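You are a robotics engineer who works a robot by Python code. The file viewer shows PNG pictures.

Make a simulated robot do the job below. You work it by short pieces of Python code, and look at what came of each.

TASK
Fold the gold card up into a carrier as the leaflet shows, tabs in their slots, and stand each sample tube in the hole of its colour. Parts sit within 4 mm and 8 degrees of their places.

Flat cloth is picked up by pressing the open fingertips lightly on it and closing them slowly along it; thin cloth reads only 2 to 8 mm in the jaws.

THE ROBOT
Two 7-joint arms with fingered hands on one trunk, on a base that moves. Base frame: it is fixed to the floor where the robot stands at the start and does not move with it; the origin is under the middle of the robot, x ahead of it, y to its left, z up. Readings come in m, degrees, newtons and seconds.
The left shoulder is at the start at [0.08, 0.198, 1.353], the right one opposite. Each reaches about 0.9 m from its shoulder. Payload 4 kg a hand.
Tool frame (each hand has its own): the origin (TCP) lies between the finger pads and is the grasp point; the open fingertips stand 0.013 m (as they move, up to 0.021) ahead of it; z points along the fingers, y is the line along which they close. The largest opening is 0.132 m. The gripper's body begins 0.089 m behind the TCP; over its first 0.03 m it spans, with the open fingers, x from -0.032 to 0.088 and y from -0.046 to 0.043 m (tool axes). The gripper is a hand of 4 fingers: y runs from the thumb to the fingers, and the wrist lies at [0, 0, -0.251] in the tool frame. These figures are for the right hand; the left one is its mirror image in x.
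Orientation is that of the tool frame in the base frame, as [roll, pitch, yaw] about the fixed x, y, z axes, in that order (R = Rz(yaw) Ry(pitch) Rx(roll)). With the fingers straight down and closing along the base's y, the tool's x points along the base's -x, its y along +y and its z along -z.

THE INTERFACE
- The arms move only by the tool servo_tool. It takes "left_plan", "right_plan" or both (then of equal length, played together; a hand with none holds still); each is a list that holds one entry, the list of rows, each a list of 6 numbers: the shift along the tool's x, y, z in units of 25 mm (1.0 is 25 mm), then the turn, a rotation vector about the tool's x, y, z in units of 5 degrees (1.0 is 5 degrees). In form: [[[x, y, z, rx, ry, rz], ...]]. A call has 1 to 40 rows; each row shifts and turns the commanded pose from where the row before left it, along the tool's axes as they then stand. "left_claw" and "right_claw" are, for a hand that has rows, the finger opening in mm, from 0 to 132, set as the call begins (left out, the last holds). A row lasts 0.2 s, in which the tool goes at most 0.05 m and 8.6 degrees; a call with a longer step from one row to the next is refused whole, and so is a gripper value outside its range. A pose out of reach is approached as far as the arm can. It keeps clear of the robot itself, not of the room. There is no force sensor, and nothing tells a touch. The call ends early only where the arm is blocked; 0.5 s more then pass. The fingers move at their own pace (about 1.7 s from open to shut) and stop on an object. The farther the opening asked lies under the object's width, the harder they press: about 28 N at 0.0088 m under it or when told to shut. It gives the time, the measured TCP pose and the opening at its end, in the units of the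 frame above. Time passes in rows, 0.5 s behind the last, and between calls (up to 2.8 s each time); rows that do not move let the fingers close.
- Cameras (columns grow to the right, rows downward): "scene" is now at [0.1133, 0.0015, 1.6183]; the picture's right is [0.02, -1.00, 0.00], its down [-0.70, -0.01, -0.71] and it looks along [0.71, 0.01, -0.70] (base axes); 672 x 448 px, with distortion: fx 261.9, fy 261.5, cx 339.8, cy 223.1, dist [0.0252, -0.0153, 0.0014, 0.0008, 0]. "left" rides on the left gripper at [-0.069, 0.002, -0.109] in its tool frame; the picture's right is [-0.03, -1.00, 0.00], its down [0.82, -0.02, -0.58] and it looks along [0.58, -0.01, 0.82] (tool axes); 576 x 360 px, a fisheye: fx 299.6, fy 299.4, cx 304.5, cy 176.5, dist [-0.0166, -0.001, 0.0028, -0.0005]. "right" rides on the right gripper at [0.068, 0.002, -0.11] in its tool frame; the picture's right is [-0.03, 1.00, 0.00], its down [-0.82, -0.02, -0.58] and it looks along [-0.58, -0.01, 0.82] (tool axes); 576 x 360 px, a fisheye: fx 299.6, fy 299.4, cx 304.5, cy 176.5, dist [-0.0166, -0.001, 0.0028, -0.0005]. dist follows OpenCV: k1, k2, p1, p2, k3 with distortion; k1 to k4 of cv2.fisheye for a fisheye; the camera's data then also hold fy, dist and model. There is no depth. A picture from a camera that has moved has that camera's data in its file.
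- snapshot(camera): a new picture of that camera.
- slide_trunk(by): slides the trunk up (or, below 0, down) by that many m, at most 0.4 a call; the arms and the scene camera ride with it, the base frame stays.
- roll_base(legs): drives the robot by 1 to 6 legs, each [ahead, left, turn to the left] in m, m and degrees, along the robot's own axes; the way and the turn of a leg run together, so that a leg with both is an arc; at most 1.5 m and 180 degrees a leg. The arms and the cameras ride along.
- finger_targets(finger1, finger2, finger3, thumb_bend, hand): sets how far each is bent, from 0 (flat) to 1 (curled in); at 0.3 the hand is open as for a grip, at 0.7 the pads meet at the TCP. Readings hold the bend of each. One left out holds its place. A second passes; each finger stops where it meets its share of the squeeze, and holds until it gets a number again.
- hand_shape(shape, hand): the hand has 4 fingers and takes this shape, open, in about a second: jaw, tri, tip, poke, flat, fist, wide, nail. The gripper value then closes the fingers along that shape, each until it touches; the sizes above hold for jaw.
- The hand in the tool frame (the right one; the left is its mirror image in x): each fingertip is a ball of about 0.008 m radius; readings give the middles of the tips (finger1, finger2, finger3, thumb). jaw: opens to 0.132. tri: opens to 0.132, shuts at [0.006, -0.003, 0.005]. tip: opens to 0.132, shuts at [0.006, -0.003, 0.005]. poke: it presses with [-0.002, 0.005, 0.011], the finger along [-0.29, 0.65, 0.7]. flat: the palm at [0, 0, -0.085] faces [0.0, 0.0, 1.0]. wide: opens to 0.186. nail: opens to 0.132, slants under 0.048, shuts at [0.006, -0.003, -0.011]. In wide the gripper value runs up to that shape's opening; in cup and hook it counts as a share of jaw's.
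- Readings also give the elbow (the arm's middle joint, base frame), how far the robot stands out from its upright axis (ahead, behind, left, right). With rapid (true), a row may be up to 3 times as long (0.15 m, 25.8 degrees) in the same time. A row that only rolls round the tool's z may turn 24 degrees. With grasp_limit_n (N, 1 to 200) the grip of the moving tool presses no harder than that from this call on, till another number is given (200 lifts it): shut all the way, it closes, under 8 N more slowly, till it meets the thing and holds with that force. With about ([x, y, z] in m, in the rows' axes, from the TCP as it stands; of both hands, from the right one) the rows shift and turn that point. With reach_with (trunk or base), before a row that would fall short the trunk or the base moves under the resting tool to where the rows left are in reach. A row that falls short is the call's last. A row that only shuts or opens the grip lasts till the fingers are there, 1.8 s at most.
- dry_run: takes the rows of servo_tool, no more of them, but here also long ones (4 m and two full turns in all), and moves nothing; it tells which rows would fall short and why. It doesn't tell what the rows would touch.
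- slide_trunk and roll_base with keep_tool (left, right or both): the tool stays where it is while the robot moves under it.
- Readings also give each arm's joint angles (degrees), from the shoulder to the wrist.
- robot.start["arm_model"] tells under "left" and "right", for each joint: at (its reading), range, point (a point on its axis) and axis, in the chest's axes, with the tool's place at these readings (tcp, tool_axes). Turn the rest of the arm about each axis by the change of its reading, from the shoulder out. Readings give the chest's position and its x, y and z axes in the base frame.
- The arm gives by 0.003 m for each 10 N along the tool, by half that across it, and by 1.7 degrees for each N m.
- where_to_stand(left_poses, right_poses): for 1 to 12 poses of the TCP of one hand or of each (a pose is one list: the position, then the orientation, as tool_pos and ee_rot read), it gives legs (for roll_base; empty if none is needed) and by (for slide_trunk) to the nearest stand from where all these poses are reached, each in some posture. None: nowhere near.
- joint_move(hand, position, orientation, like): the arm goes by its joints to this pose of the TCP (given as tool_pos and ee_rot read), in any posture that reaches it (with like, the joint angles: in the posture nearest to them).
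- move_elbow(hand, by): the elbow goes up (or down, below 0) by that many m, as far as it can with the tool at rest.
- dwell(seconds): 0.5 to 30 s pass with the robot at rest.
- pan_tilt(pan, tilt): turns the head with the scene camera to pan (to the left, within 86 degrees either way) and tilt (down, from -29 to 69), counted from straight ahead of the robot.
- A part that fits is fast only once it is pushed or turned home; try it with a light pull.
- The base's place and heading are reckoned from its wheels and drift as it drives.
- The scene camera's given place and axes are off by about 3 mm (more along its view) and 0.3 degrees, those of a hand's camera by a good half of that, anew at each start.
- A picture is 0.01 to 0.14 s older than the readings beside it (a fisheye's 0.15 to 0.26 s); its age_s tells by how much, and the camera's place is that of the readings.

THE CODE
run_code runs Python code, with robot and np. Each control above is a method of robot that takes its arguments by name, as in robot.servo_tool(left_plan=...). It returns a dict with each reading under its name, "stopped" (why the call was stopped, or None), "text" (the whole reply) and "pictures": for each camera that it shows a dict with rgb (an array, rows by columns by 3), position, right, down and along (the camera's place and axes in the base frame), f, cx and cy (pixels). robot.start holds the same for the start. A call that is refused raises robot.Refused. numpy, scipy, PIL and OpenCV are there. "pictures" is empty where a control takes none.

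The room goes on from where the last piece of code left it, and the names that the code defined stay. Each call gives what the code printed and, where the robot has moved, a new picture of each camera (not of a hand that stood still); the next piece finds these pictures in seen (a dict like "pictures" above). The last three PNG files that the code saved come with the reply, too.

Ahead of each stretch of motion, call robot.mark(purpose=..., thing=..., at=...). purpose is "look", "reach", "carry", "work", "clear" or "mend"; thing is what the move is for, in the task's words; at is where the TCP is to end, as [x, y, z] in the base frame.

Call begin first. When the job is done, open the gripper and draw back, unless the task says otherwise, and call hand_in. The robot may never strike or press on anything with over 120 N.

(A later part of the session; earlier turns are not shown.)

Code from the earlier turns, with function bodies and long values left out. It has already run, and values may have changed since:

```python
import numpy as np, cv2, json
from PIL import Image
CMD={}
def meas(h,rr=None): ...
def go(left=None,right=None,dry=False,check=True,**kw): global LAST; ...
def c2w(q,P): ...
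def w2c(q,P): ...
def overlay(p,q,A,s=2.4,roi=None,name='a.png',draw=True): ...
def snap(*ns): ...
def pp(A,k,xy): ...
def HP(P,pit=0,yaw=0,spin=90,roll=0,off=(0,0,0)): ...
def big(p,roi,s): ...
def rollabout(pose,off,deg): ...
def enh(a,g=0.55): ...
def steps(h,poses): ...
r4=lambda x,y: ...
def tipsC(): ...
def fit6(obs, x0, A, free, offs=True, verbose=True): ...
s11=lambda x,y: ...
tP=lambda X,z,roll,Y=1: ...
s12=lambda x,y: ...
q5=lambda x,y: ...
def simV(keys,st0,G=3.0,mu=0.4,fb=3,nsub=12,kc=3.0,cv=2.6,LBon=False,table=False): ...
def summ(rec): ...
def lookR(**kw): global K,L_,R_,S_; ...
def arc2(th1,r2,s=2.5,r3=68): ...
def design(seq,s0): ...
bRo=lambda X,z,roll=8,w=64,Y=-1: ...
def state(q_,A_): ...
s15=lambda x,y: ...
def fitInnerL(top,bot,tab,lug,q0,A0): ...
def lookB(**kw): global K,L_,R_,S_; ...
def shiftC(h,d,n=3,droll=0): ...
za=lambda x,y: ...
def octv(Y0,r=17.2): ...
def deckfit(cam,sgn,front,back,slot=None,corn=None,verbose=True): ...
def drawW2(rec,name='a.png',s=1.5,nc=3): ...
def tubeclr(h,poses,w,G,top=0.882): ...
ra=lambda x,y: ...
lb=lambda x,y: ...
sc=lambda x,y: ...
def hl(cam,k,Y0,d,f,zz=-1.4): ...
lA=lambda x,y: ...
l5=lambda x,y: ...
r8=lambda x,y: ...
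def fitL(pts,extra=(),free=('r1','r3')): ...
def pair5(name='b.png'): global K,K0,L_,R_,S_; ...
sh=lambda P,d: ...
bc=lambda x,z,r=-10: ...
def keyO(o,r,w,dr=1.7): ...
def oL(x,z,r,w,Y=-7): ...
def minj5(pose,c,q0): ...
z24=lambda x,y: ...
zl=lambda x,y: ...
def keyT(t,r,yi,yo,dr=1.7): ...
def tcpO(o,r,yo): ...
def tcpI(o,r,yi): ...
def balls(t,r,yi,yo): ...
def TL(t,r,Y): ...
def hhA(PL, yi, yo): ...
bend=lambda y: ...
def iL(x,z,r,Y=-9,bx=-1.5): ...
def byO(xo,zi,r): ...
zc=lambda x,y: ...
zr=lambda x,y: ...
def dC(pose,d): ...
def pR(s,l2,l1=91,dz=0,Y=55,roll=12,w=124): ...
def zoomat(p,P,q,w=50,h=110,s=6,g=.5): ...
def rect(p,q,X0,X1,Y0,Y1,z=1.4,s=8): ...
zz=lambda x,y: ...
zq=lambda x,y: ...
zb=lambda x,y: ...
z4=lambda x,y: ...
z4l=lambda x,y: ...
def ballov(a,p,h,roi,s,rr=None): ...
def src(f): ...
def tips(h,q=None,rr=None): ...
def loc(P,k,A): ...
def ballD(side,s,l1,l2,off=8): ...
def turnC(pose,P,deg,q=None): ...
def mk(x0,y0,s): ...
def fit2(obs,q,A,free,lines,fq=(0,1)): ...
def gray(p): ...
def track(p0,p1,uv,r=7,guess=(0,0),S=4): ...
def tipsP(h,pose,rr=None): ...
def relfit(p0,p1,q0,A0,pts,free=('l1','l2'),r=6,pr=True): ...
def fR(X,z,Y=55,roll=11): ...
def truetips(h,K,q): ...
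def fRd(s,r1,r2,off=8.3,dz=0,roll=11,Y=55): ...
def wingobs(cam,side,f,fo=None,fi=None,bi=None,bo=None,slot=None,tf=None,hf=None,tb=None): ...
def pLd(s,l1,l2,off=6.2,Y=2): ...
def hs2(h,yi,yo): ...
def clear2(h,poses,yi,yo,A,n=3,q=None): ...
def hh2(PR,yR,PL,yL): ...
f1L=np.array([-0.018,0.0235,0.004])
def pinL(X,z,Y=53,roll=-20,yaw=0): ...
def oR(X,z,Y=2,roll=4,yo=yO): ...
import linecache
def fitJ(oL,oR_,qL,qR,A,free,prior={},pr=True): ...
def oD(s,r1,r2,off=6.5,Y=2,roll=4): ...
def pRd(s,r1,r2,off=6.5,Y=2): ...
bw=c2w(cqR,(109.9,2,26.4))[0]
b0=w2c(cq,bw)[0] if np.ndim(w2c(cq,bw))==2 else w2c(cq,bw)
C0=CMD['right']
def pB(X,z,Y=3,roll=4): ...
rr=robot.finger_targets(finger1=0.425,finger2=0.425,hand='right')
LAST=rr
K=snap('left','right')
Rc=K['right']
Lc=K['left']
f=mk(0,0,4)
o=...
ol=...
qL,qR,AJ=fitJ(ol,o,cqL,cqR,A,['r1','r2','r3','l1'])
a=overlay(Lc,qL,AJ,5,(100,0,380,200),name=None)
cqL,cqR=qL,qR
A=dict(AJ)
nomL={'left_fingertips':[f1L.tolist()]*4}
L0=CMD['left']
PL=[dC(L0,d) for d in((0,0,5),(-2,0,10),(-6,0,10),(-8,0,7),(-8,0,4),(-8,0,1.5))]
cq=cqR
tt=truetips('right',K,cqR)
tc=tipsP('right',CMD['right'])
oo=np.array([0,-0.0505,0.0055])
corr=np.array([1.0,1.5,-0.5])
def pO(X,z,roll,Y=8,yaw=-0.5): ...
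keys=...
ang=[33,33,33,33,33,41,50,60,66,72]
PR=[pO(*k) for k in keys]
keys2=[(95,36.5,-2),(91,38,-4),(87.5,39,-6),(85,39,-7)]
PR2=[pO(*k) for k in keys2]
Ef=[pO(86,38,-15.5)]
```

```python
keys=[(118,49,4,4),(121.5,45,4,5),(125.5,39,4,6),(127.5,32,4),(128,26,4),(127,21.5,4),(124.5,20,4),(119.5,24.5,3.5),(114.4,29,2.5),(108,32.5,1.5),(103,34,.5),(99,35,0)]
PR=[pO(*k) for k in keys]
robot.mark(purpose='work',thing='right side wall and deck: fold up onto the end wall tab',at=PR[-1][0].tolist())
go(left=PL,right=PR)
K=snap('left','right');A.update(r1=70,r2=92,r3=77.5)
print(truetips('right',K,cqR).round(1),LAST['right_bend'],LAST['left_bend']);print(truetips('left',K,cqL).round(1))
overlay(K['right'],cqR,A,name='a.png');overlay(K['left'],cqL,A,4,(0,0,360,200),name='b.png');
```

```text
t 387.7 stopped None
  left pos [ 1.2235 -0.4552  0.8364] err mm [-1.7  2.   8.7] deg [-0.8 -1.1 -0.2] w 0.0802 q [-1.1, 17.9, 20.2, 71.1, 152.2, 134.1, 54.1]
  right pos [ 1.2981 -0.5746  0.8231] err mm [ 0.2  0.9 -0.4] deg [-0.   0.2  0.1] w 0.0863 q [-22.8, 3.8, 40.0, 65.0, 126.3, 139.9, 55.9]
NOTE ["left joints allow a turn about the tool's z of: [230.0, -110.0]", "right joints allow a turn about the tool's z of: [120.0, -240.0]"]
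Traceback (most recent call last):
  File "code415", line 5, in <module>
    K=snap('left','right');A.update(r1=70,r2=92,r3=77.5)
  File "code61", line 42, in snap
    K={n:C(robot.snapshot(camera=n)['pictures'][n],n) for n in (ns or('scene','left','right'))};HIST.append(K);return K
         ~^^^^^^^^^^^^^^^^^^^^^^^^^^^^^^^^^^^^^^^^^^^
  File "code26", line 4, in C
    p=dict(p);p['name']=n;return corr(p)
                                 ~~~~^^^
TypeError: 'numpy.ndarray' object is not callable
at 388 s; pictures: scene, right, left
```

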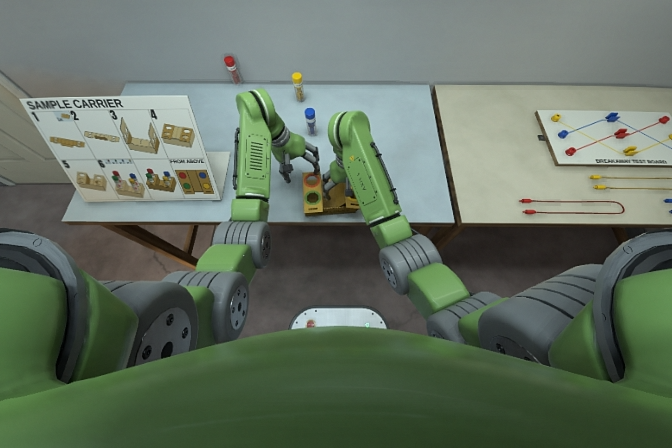

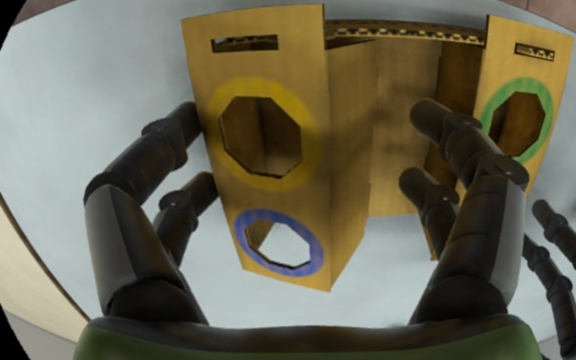

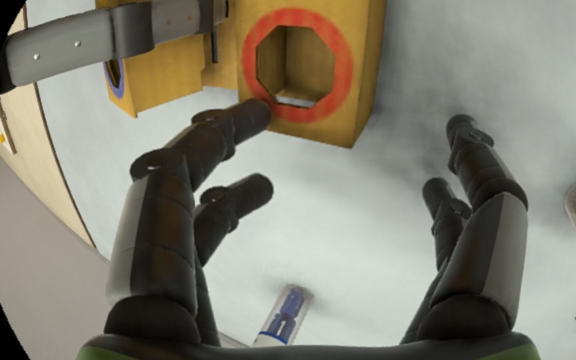

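```python
import ast
def restore(name):
    for k in sorted([k for k in linecache.cache if k.startswith('code') and k[4:].isdigit()],key=lambda k:-int(k[4:])):
        t=''.join(linecache.getlines(k))
        try: tree=ast.parse(t)
        except Exception: continue
        for n in tree.body:
            if isinstance(n,ast.FunctionDef) and n.name==name:
                s_=ast.get_source_segment(t,n);print(k,s_);exec(s_,globals());return
ocorr=np.array([1.0,1.5,-0.5])
restore('corr')
def pO(X,z,roll,Y=8,yaw=-0.5): return HP(np.array([X,Y,z])-ocorr,0,yaw,90,roll,off=(-0.018,-0.0505,0.0055))
K=snap('left','right');A.update(r1=70,r2=92,r3=77.5)
print(truetips('right',K,cqR).round(1),LAST['right_bend'],LAST['left_bend']);print(truetips('left',K,cqL).round(1),LAST['left_fingertips'])
overlay(K['right'],cqR,A,name='a.png');overlay(K['left'],cqL,A,4,(60,0,400,200),name='b.png');
```

```text
code25 def corr(p,x=None):
    x=CAL[p['name']] if x is None else x
    R=Rof(p);R2_=Rot.from_rotvec(x[:3],degrees=True).as_matrix()@R
    q=dict(p);q['position']=p['position']+R.T@x[3:6]/1000;q['right'],q['down'],q['along']=R2_;return q
[[ -7.2 -26.6  34.2]
 [ -6.9   8.7  33.5]
 [ 98.2   8.   33.6]
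 [ 94.4 -30.3  34.7]] [0.42, 0.42, 0.44, 0.43] [0.6, 0.61, 0.33, 0.35]
[[ -36.4   52.9   53.2]
 [ -40.8   89.    56.2]
 [-125.6   84.6   22.9]
 [-126.8   48.4   21.9]] [[-0.0182, 0.0235, 0.0086], [0.0181, 0.0221, 0.0046], [0.0177, -0.0691, 0.0047], [-0.0184, -0.0722, 0.0049]]
at 388 s; pictures: a.png, b.png
```

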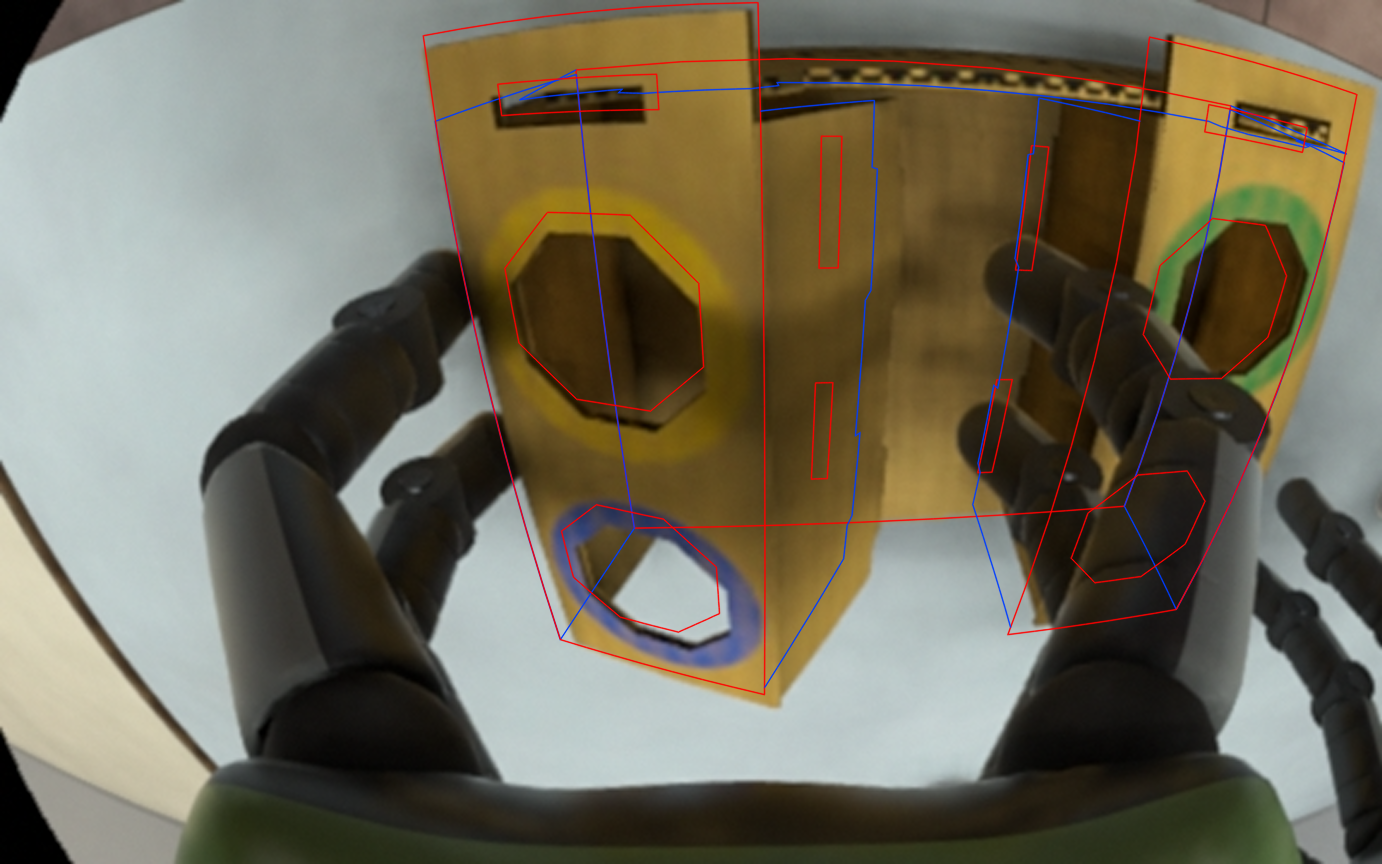

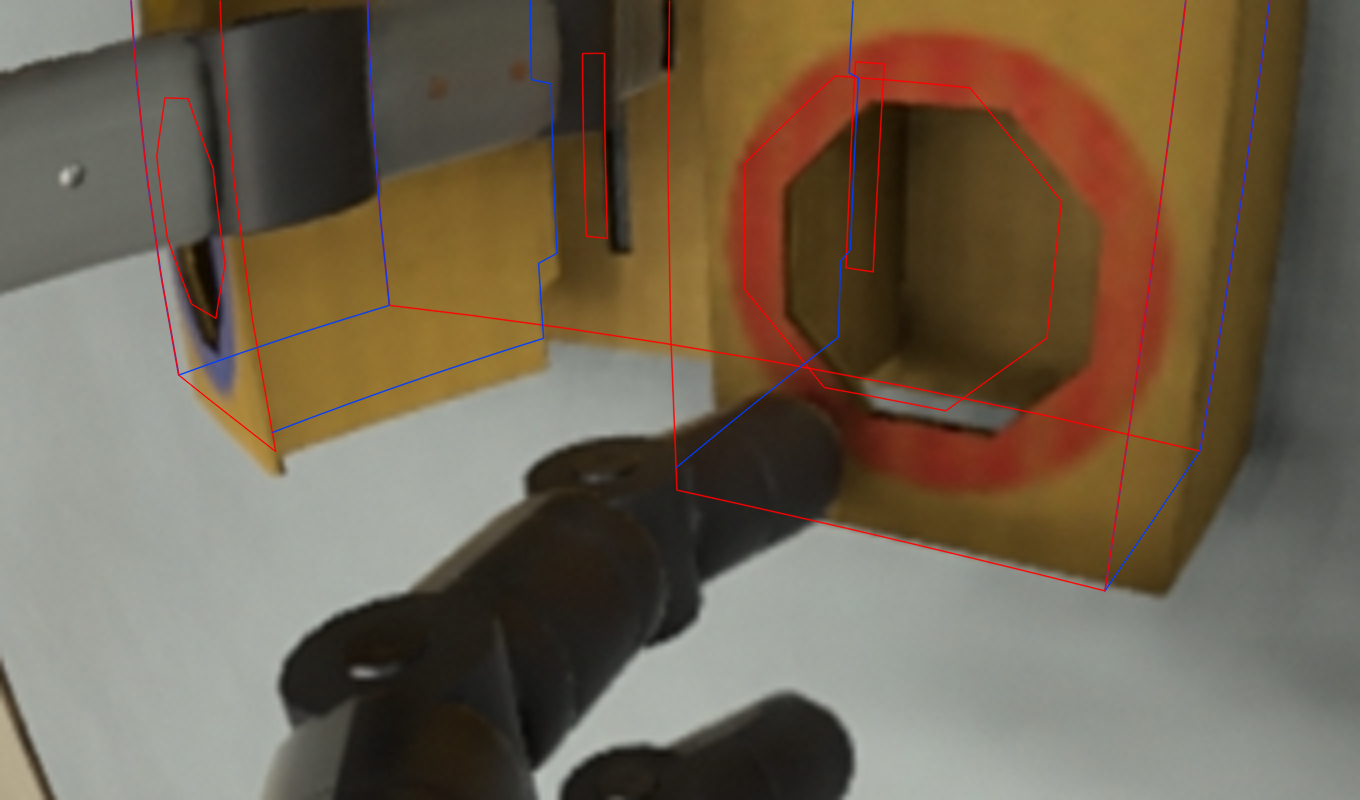

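```python
Rc=K['right'];Lc=K['left'];f=mk(60,0,4)
o=wingobs(Rc,'r',z24,fo=(428,47),fi=(749,9),bi=(779,709),bo=(580,645),slot=[(642,87),(492,96),(496,129),(645,123)],tb=(869,573),tf=(896,97))
o+=wingobs(Rc,'l',z24,fi=(1174,35),fo=(1376,89),slot=[(1236,101),(1331,122),(1326,146),(1233,125)],bi=(1034,626))
ol=[(Lc,'r2',(54.5,63.5,-1.2),f(279,475)),(Lc,'r3',(43.5,57,-1.2),f(548,369)),(Lc,'base',(24,46.5,1.2),f(620,253)),(Lc,'r2',(-1,63.5,-1.2),f(196,394)),
    (Lc,'r3',(46.5,44,-1.2),f(560,278)),(Lc,'l2',(-1,63.5,-1.2),f(1166,597)),(Lc,'l1',(0,63.5,-1.2),f(1250,450))]
qL,qR,AJ=fitJ(ol,o,cqL,cqR,A,['r1','r2','r3','l1'])
print(truetips('left',K,qL).round(1));tt=truetips('right',K,qR);print(tt.round(1),loc(tt,'r1',AJ).round(1))
overlay(Rc,qR,AJ,name='a.png');
```

```text
[0.8285 0.0875 5.7792 0.7825] [0.8319 0.0856 5.3606 0.7825] {'e': 89.0, 'r1': 64.5, 'r2': 93.1, 'r3': 76.9, 'l1': 90.8, 'l2': 88.2, 'l3': 91.0} [[-3.7, 1.2], [-0.4, -1.5], [-0.3, -0.2], [-1.7, 0.6], [-0.6, -0.7], [2.4, 0.7], [0.4, 0.3], [-4.1, 1.4], [-0.6, 0.1], [-0.7, -0.3], [-3.2, -1.2], [0.2, 3.4], [0.6, -0.9], [0.9, -0.6], [0.6, 0.5], [1.0, -0.3], [1.2, -0.7], [1.2, -0.6], [-0.5, -0.3], [1.9, 2.3], [-0.6, -0.0], [-0.8, -0.3], [-0.4, -0.1], [-0.8, 1.3]]
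[[ -30.8   53.    53.2]
 [ -33.8   89.3   56.2]
 [-118.7   87.9   22.9]
 [-121.3   51.8   21.9]]
[[ -1.9 -25.9  34.2]
 [ -0.6   9.3  33.5]
 [104.4   5.5  33.6]
 [ 99.5 -32.7  34.7]] [[ -3.1 -25.9 -85.9]
 [ -3.2   9.3 -84.5]
 [ 42.1   5.5  10.3]
 [ 41.1 -32.7   5.4]]
at 388 s; pictures: a.png
```

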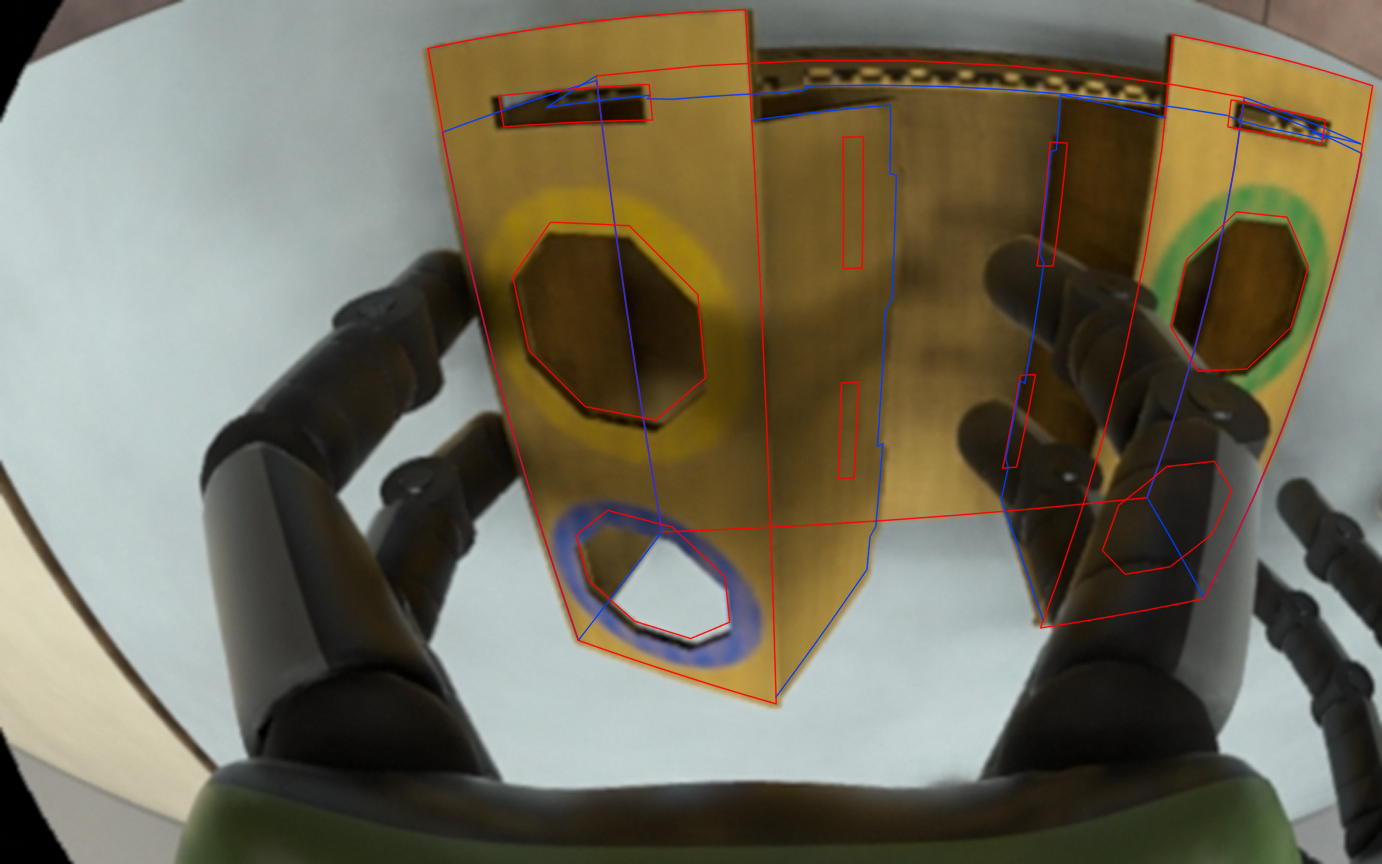

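```python
cqL,cqR=qL,qR;A=dict(AJ);cq=cqR
print(np.array(LAST['right_fingertips'])*1000)
b0=np.array([104.4,5.5,33.6]);C0=CMD['right']
def pO2(X,z,roll,Y=7,t=1): return rollabout(dC(turnC(C0,b0,2.0*t),np.array([X,Y,z])-b0),oo,roll)
PR=[pO2(101.5,34.5,-1,6,.3),pO2(97.5,36,-2.5,6.5,.7),pO2(93.5,37.5,-4.5),pO2(89.5,38.5,-6),pO2(86.5,39,-7)]
clear2('right',PR,31,50.5,[dict(A,r1=a,r2=b,r3=c) for a,b,c in((68,92,78),(74,92,78),(80,92,78),(86,90,79),(90,87,80))],6)
hh2(PR,(31,51),[meas('left')],(23.5,68))
rr=robot.finger_targets(finger1=0.56,finger2=0.56,hand='right');LAST=rr;print(rr['right_bend'],np.array(LAST['right_fingertips'])*1000)
go(right=PR)
K=snap('left','right');A.update(r1=90,r2=87,r3=79)
print(truetips('right',K,cqR).round(1),LAST['right_bend'],LAST['left_bend']);print(np.array(LAST['right_fingertips'])*1000)
Image.fromarray(enh(big(K['right'],(0,0,576,360),2.4),0.7)).save('a.png');Image.fromarray(enh(big(K['left'],(60,0,400,200),4),0.7)).save('b.png')
```

```text
[[ 17.4  54.1   5. ]
 [-17.9  54.1   5.6]
 [-17.9 -51.    5.2]
 [ 20.4 -47.5   4.1]]
0 th.1/r1 -2.2, th.1/r2 -2.1, f2.0/r3 -1.9, f3.1/r2 -1.2, f1.0/r3 -1.1, f3.1/r1 -1.0
1 th.1/r1 -1.4, th.1/r2 -1.3, f3.1/r2 -1.0, f3.1/r1 -0.7, f2.0/r3 1.0, f1.0/r3 1.4
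2 th.1/r1 -0.6, f3.1/r2 -0.6, th.1/r2 -0.5, f3.1/r1 -0.4, f2.0/r3 3.3, f1.0/r3 3.4
3 th.1/r1 -0.0, f3.1/r2 -0.0, th.1/r2 -0.0, f3.1/r1 0.1, f2.0/r3 4.6, f1.0/r3 4.7
4 th.1/r1 0.0, f3.1/r2 0.1, th.1/r2 0.1, f3.1/r1 0.2, f2.0/r3 5.0, f1.0/r3 5.1
0:f2.8/f1.5 41 | 1:f2.8/f1.5 39 | 2:f2.8/f1.4 36 | 3:f2.8/f1.4 34 | 4:palm/f1.8 33
[0.56, 0.59, 0.43, 0.5] [[ 18.8  31.1   6.2]
 [-18.1  25.9   4. ]
 [-17.8 -52.7   5. ]
 [ 14.8 -54.9   8. ]]
t 391.1 stopped None
  left pos [ 1.2235 -0.4551  0.8364] err mm [-1.7  2.1  8.7] deg [-0.6 -0.8 -0.1] w 0.0799 q [-1.1, 17.8, 20.2, 71.3, 152.2, 134.0, 54.2]
  right pos [ 1.2816 -0.5673  0.8221] err mm [ 0.2  2.  -0.6] deg [-0.1  0.4  0. ] w 0.0675 q [-28.2, 7.2, 39.8, 59.8, 118.8, 141.0, 56.7]
NOTE ["right joints allow a turn about the tool's z of: [120.0, -250.0]"]
[[  5.  -29.3  29.8]
 [  5.3   7.4  31. ]
 [ 85.4   8.   40.4]
 [ 86.1 -28.7  40.4]] [0.56, 0.56, 0.45, 0.45] [0.6, 0.61, 0.33, 0.35]
[[ 18.8  31.1   6.2]
 [-17.9  30.7   4.9]
 [-18.8 -49.9   4.9]
 [ 17.9 -50.7   5.2]]
at 391 s; pictures: scene, right, a.png, b.png
```

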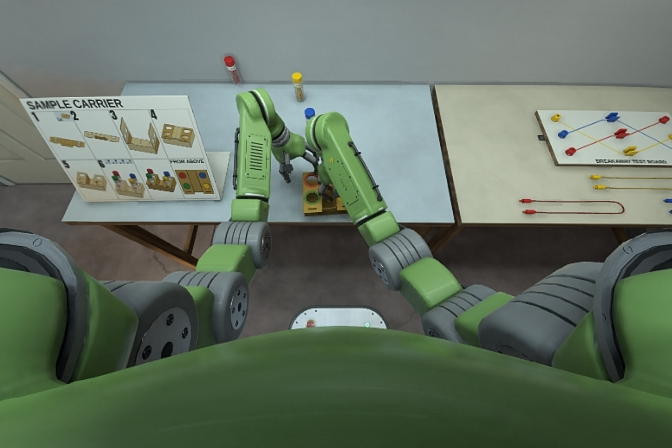

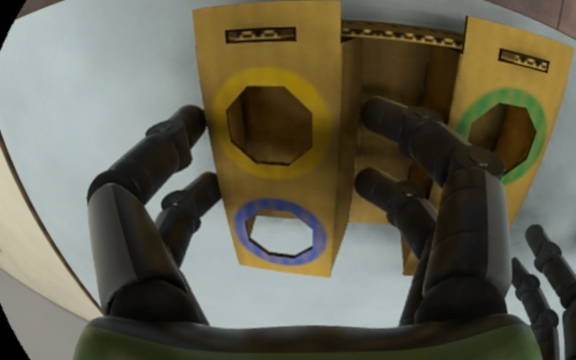

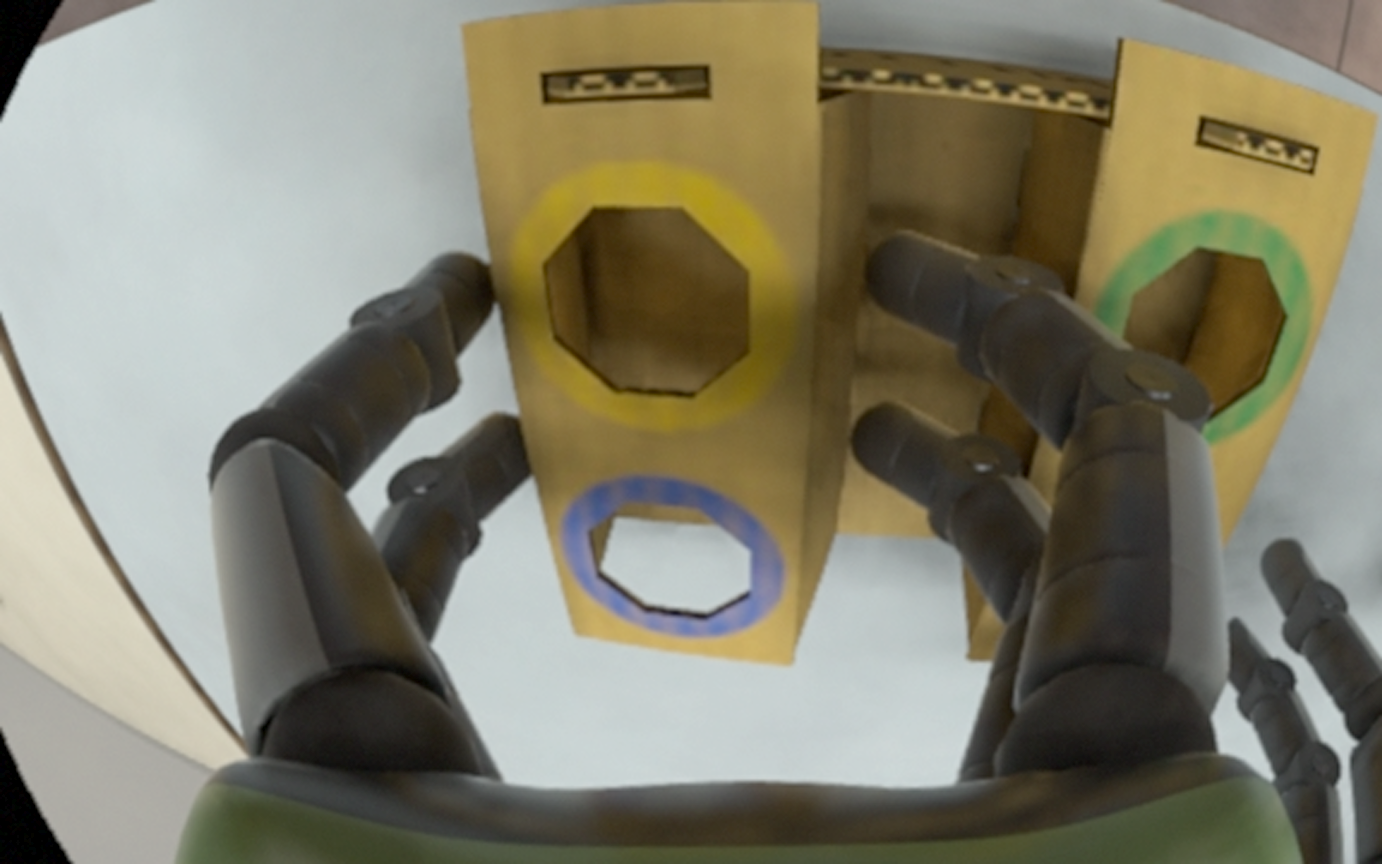

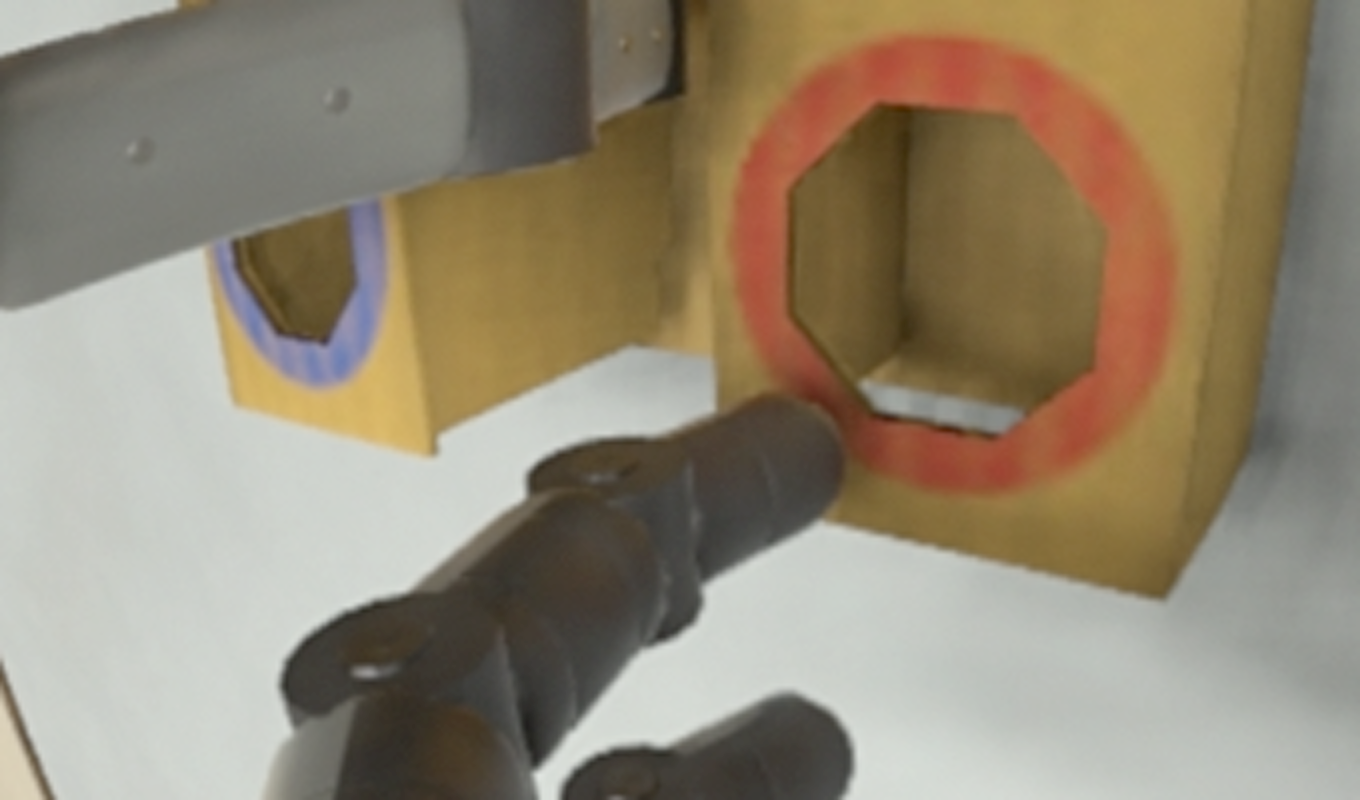

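```python
Rc=K['right'];Lc=K['left'];f=mk(60,0,4)
o=wingobs(Rc,'r',z24,fo=(462,25),fi=(819,2),bi=(793,666),bo=(575,633),slot=[(711,65),(541,72),(544,104),(711,99)],tf=(869,88))
o+=wingobs(Rc,'l',z24,fi=(1123,39),fo=(1377,116),slot=[(1201,116),(1319,147),(1313,174),(1197,144)],bi=(970,659))
ol=[(Lc,'r2',(54.5,63.5,-1.2),f(432,457)),(Lc,'r3',(43.5,57,-1.2),f(657,335)),(Lc,'r2',(-1,63.5,-1.2),f(233,404)),
    (Lc,'l2',(-1,63.5,-1.2),f(1167,600)),(Lc,'l1',(0,63.5,-1.2),f(1252,450))]
qL,qR,AJ=fitJ(ol,o,cqL,cqR,A,['r1','r2','r3','l1'],prior={'l1':(90.5,1)})
tt=truetips('right',K,qR);print(tt.round(1),loc(tt[2:],'r1',AJ).round(1),loc(tt[:2],'r3',AJ).round(1));print(pp(AJ,'r3',(46.5,30)).round(1),pp(AJ,'r3',(0,30)).round(1))
overlay(Rc,qR,AJ,name='a.png');overlay(Lc,qL,AJ,8,(100,0,260,125),name='b.png');
```

```text
[0.827  0.0876 5.0362 0.7825] [0.8289 0.0848 4.6871 0.7825] {'e': 89.0, 'r1': 89.0, 'r2': 86.8, 'r3': 81.6, 'l1': 91.2, 'l2': 87.8, 'l3': 91.0} [[-0.5, 0.2], [0.6, -2.9], [-1.7, 0.9], [1.0, -0.1], [-0.6, 0.6], [-2.5, -0.2], [0.1, -0.0], [-1.2, 0.4], [-1.2, -0.3], [-0.2, 1.6], [0.2, 0.2], [0.8, 0.3], [0.8, -0.1], [0.6, -0.0], [2.1, -0.8], [0.6, -0.4], [1.0, 2.0], [-0.5, -0.3], [-0.5, -0.2], [-0.4, -0.2], [-0.9, 0.5]]
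[[  8.4 -28.7  29.8]
 [  8.3   8.   31. ]
 [ 88.4   9.6  40.4]
 [ 89.5 -27.1  40.4]] [[ 40.6   9.6  10.7]
 [ 40.6 -27.1  11.8]] [[ 21.3 -28.7  11.5]
 [ 20.2   8.   11.8]]
[[14.1 30.   2.8]] [[24.2 30.  48.2]]
at 391 s; pictures: a.png, b.png
```

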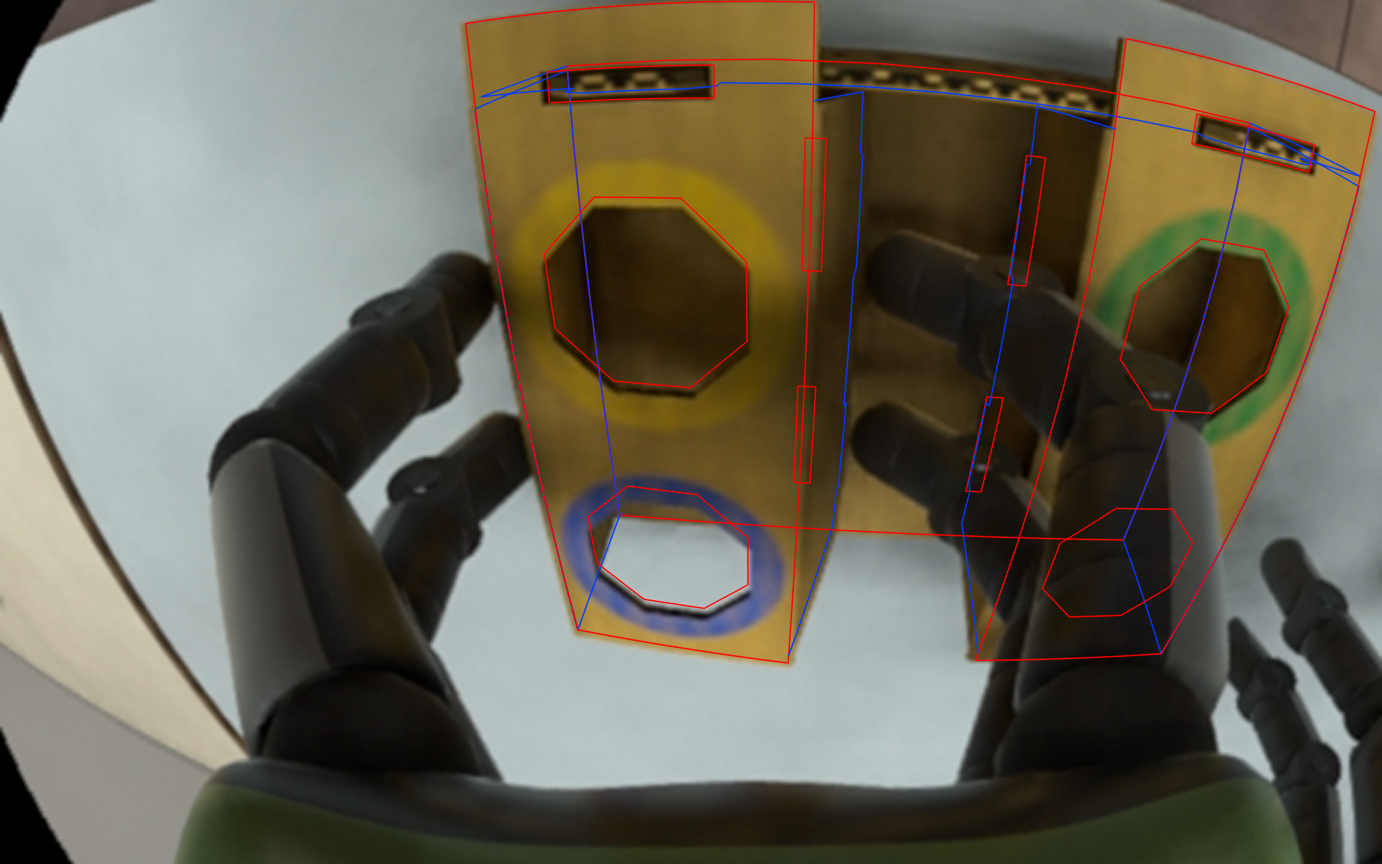

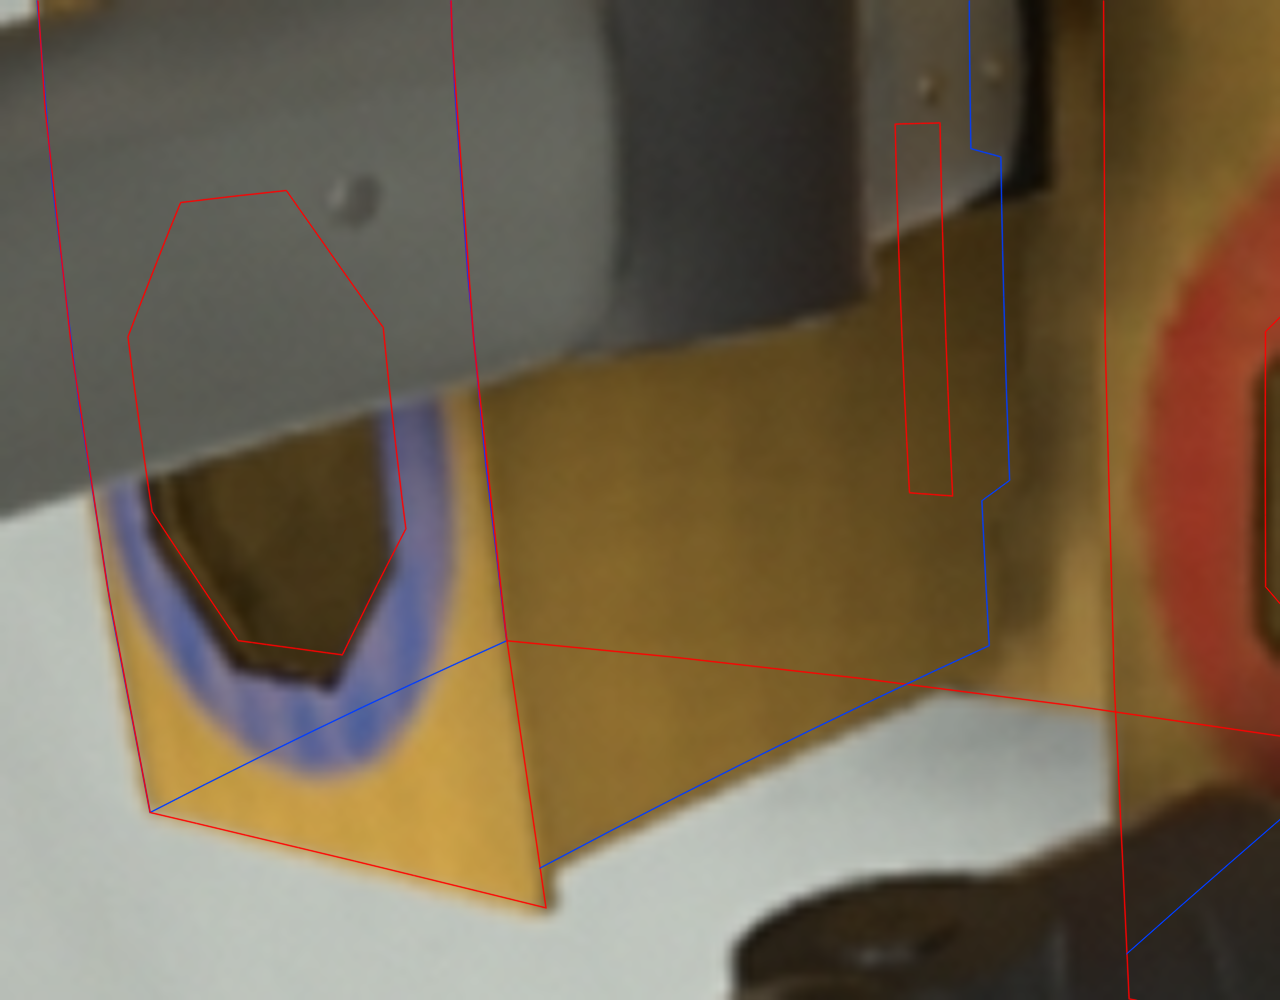

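```python
cqL,cqR=qL,qR;A=dict(AJ);cq=cqR
PR=[dC(CMD['right'],(x,0,z)) for x,z in((-1.2,-.3),(-2.3,-.7))]
robot.mark(purpose='work',thing='right inner wall: tabs into the base slots',at=PR[-1][0].tolist())
go(right=PR)
rr=robot.finger_targets(finger1=0.603,finger2=0.603,hand='right');LAST=rr;print(rr['right_bend'],np.array(LAST['right_fingertips'])*1000)
K0=K;K=snap('left','right')
print(truetips('right',K,cqR).round(1),LAST['left_bend'])
Image.fromarray(enh(big(K['right'],(0,0,576,360),2.4),0.7)).save('a.png');Image.fromarray(enh(big(K['left'],(100,0,260,125),8),0.6)).save('b.png')
```

```text
t 392.2 stopped None
  left pos [ 1.2234 -0.4551  0.8365] err mm [-1.8  2.1  8.8] deg [-0.6 -0.8 -0.1] w 0.0799 q [-1.1, 17.8, 20.2, 71.3, 152.2, 134.0, 54.2]
  right pos [ 1.2797 -0.567   0.8217] err mm [ 0.4  1.5 -0.3] deg [-0.   0.2  0.2] w 0.0678 q [-28.5, 7.3, 39.7, 59.7, 118.9, 140.9, 56.9]
NOTE ["right joints allow a turn about the tool's z of: [120.0, -250.0]"]
[0.6, 0.6, 0.44, 0.46] [[ 18.1  24.3   3.9]
 [-18.   25.2   5.2]
 [-18.  -49.3   5.4]
 [ 17.8 -50.9   4.8]]
[[ 13.1 -27.7  32.9]
 [ 12.    8.4  31.5]
 [ 86.    9.   40.1]
 [ 87.8 -26.8  40.9]] [0.6, 0.61, 0.33, 0.35]
at 394 s; pictures: scene, right, a.png, b.png
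```

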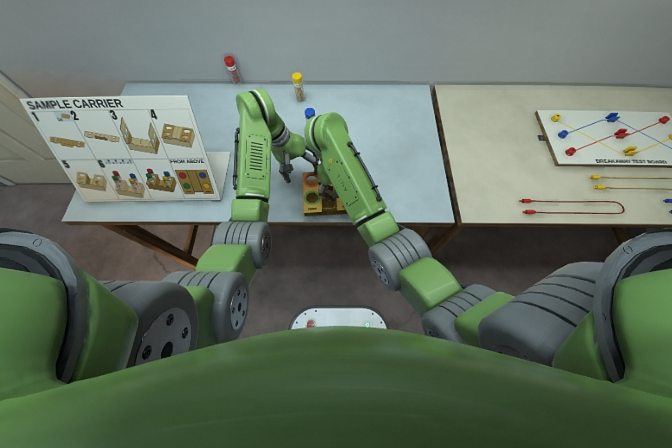

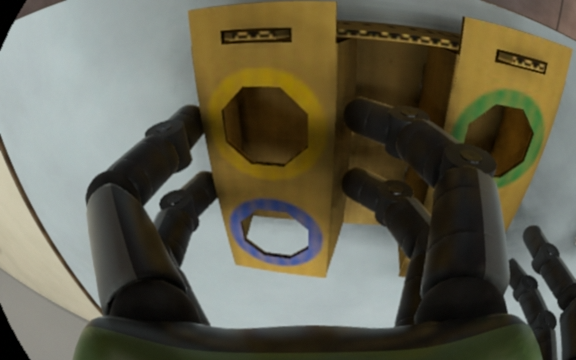

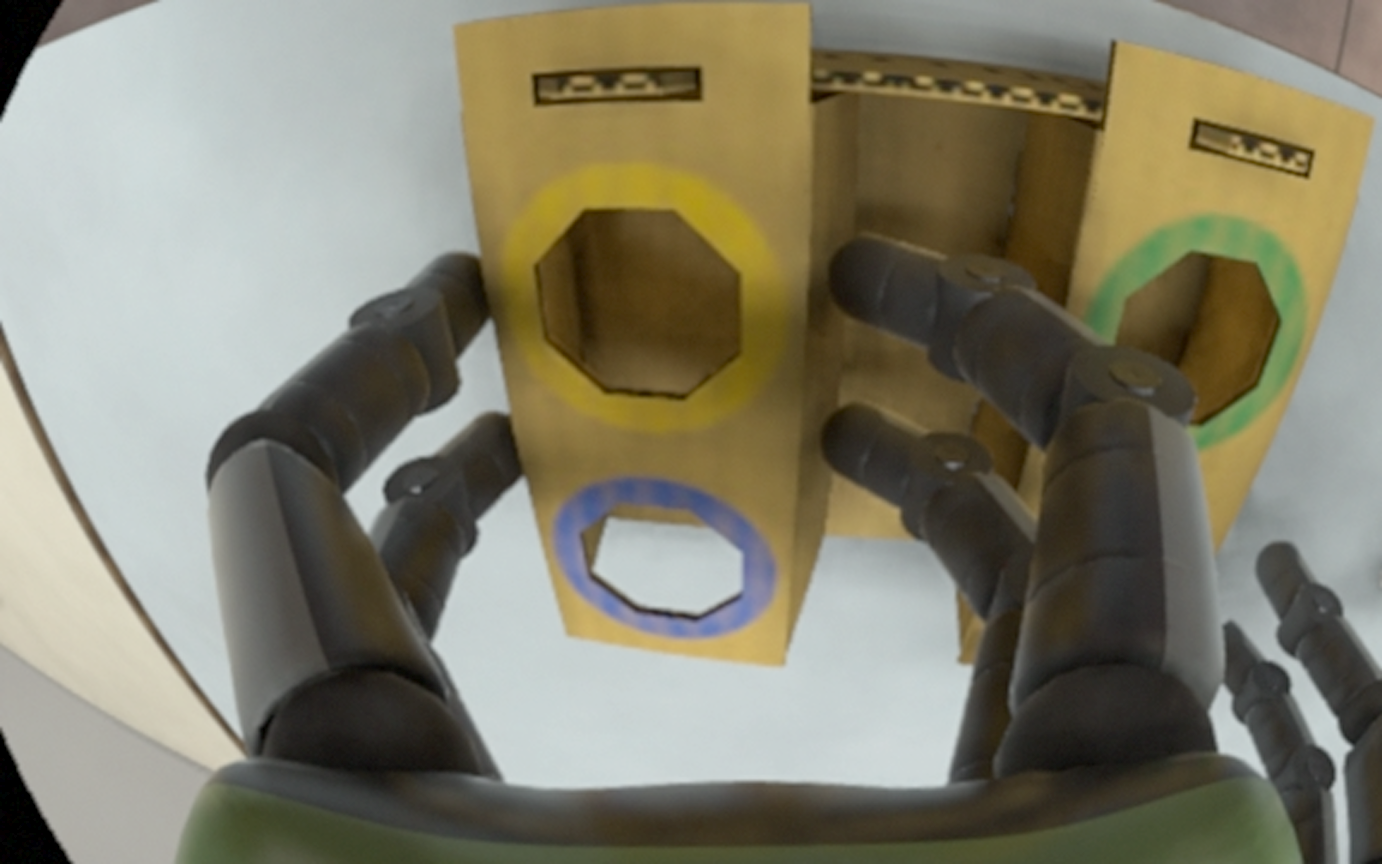

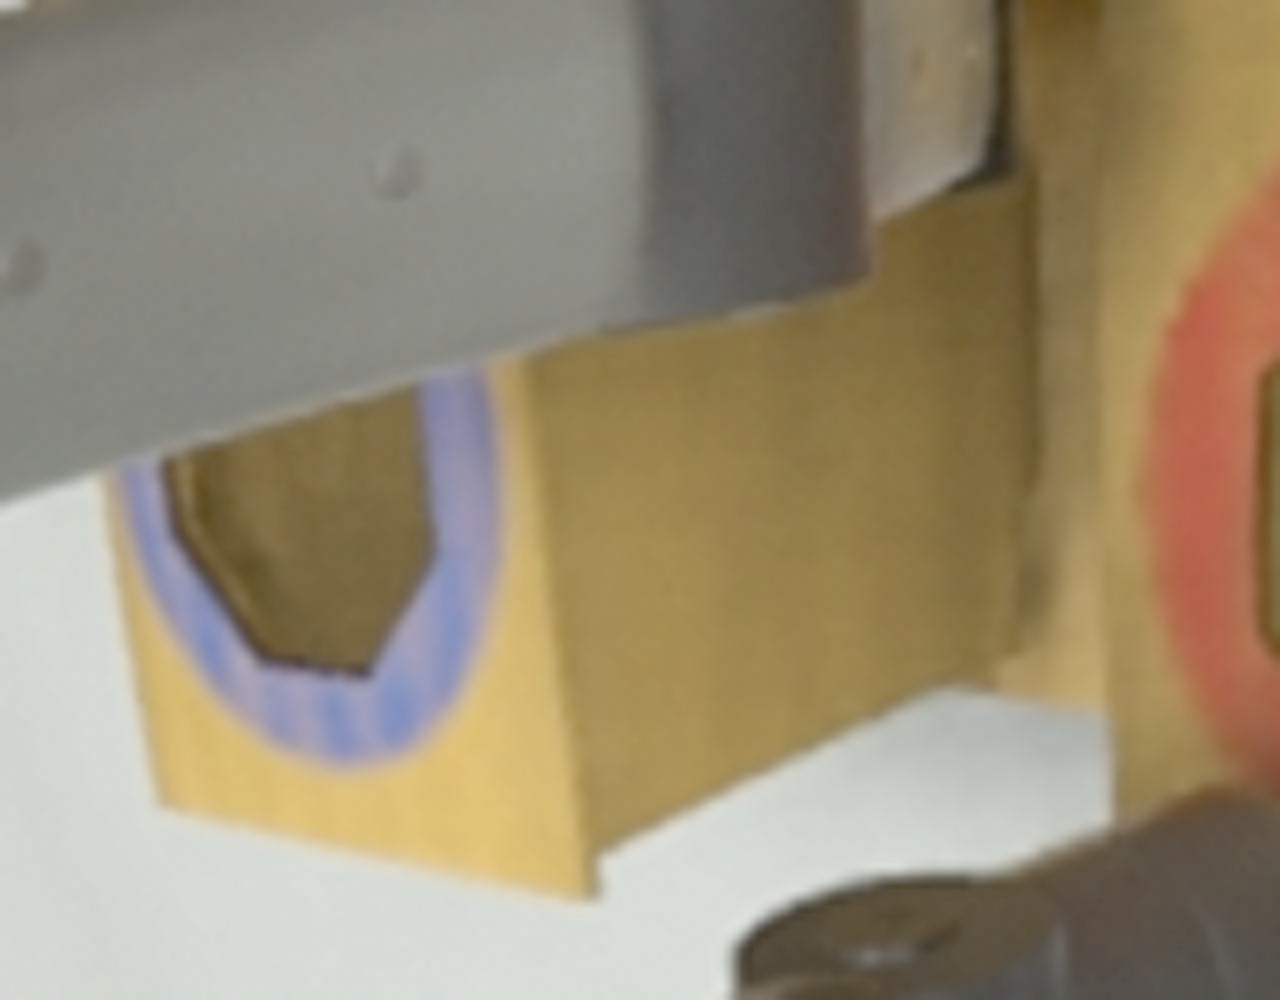

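```python
Rc=K['right'];Lc=K['left'];f=mk(100,0,8)
o=wingobs(Rc,'r',z24,fo=(453,27),fi=(809,4),bi=(784,666),bo=(567,635),slot=[(702,67),(533,74),(535,106),(702,101)],tf=(860,91))
o+=wingobs(Rc,'l',z24,fi=(1117,42),fo=(1374,120),slot=[(1194,119),(1314,151),(1308,178),(1190,147)],bi=(962,662))
ol=[(Lc,'r2',(54.5,63.5,-1.2),f(592,902)),(Lc,'r3',(43.5,57,-1.2),f(1015,652)),(Lc,'r2',(-1,63.5,-1.2),f(159,803))]
Image.fromarray(enh(big(Lc,(60,0,400,200),4),0.7)).save('c.png')
g=mk(60,0,4)
for k_,xy,u in (('l2',(-1,63.5,-1.2),g(1167,600)),('l1',(0,63.5,-1.2),g(1252,450))):
    u1,mx=track(K0['left'],Lc,np.array(u),6);print(u1-np.array(u),mx);ol.append((Lc,k_,xy,u1))
qL,qR,AJ=fitJ(ol,o,cqL,cqR,A,['r1','r2','r3','l1'],prior={'l1':(91,1)})
tt=truetips('right',K,qR);print(tt.round(1),loc(tt[2:],'r1',AJ).round(1),loc(tt[:2],'r3',AJ).round(1));print(pp(AJ,'r3',(46.5,30)).round(1),pp(AJ,'r3',(0,30)).round(1))
a=overlay(Rc,qR,AJ,4,(160,0,480,290),name=None);ballov(a,Rc,'right',np.array((160,0,480,290)),4);Image.fromarray(enh(a,.7)).save('a.png');overlay(Lc,qL,AJ,8,(100,0,260,125),name='b.png');
```

```text
[-0.25   0.375] 0.9986349940299988
[0.   0.25] 0.992143452167511
[0.8263 0.0874 4.7953 0.7825] [0.8286 0.0853 4.3965 0.7825] {'e': 89.0, 'r1': 89.1, 'r2': 88.1, 'r3': 80.3, 'l1': 90.9, 'l2': 88.1, 'l3': 91.0} [[-4.3, 0.3], [-0.3, -1.6], [-3.1, 0.8], [2.6, -0.0], [-0.0, 0.6], [-2.3, 0.0], [0.3, 0.2], [-0.8, -0.9], [-1.2, -1.0], [0.2, 0.8], [0.3, 0.2], [0.7, 0.4], [1.0, -0.0], [0.6, -0.1], [1.3, -0.9], [0.1, -0.4], [1.0, 1.6], [-0.4, -0.2], [-0.7, -0.4], [-0.7, -0.3], [-0.9, 0.6]]
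[[ 13.4 -28.1  32.9]
 [ 12.2   7.9  31.5]
 [ 86.2   8.9  40.1]
 [ 88.2 -26.9  40.9]] [[ 40.2   8.9   8.6]
 [ 41.  -26.9  10.6]] [[ 16.  -28.1   7.4]
 [ 17.6   7.9   8.2]]
[[14.  30.   1.5]] [[24.  30.  46.9]]
at 394 s; pictures: c.png, a.png, b.png
```

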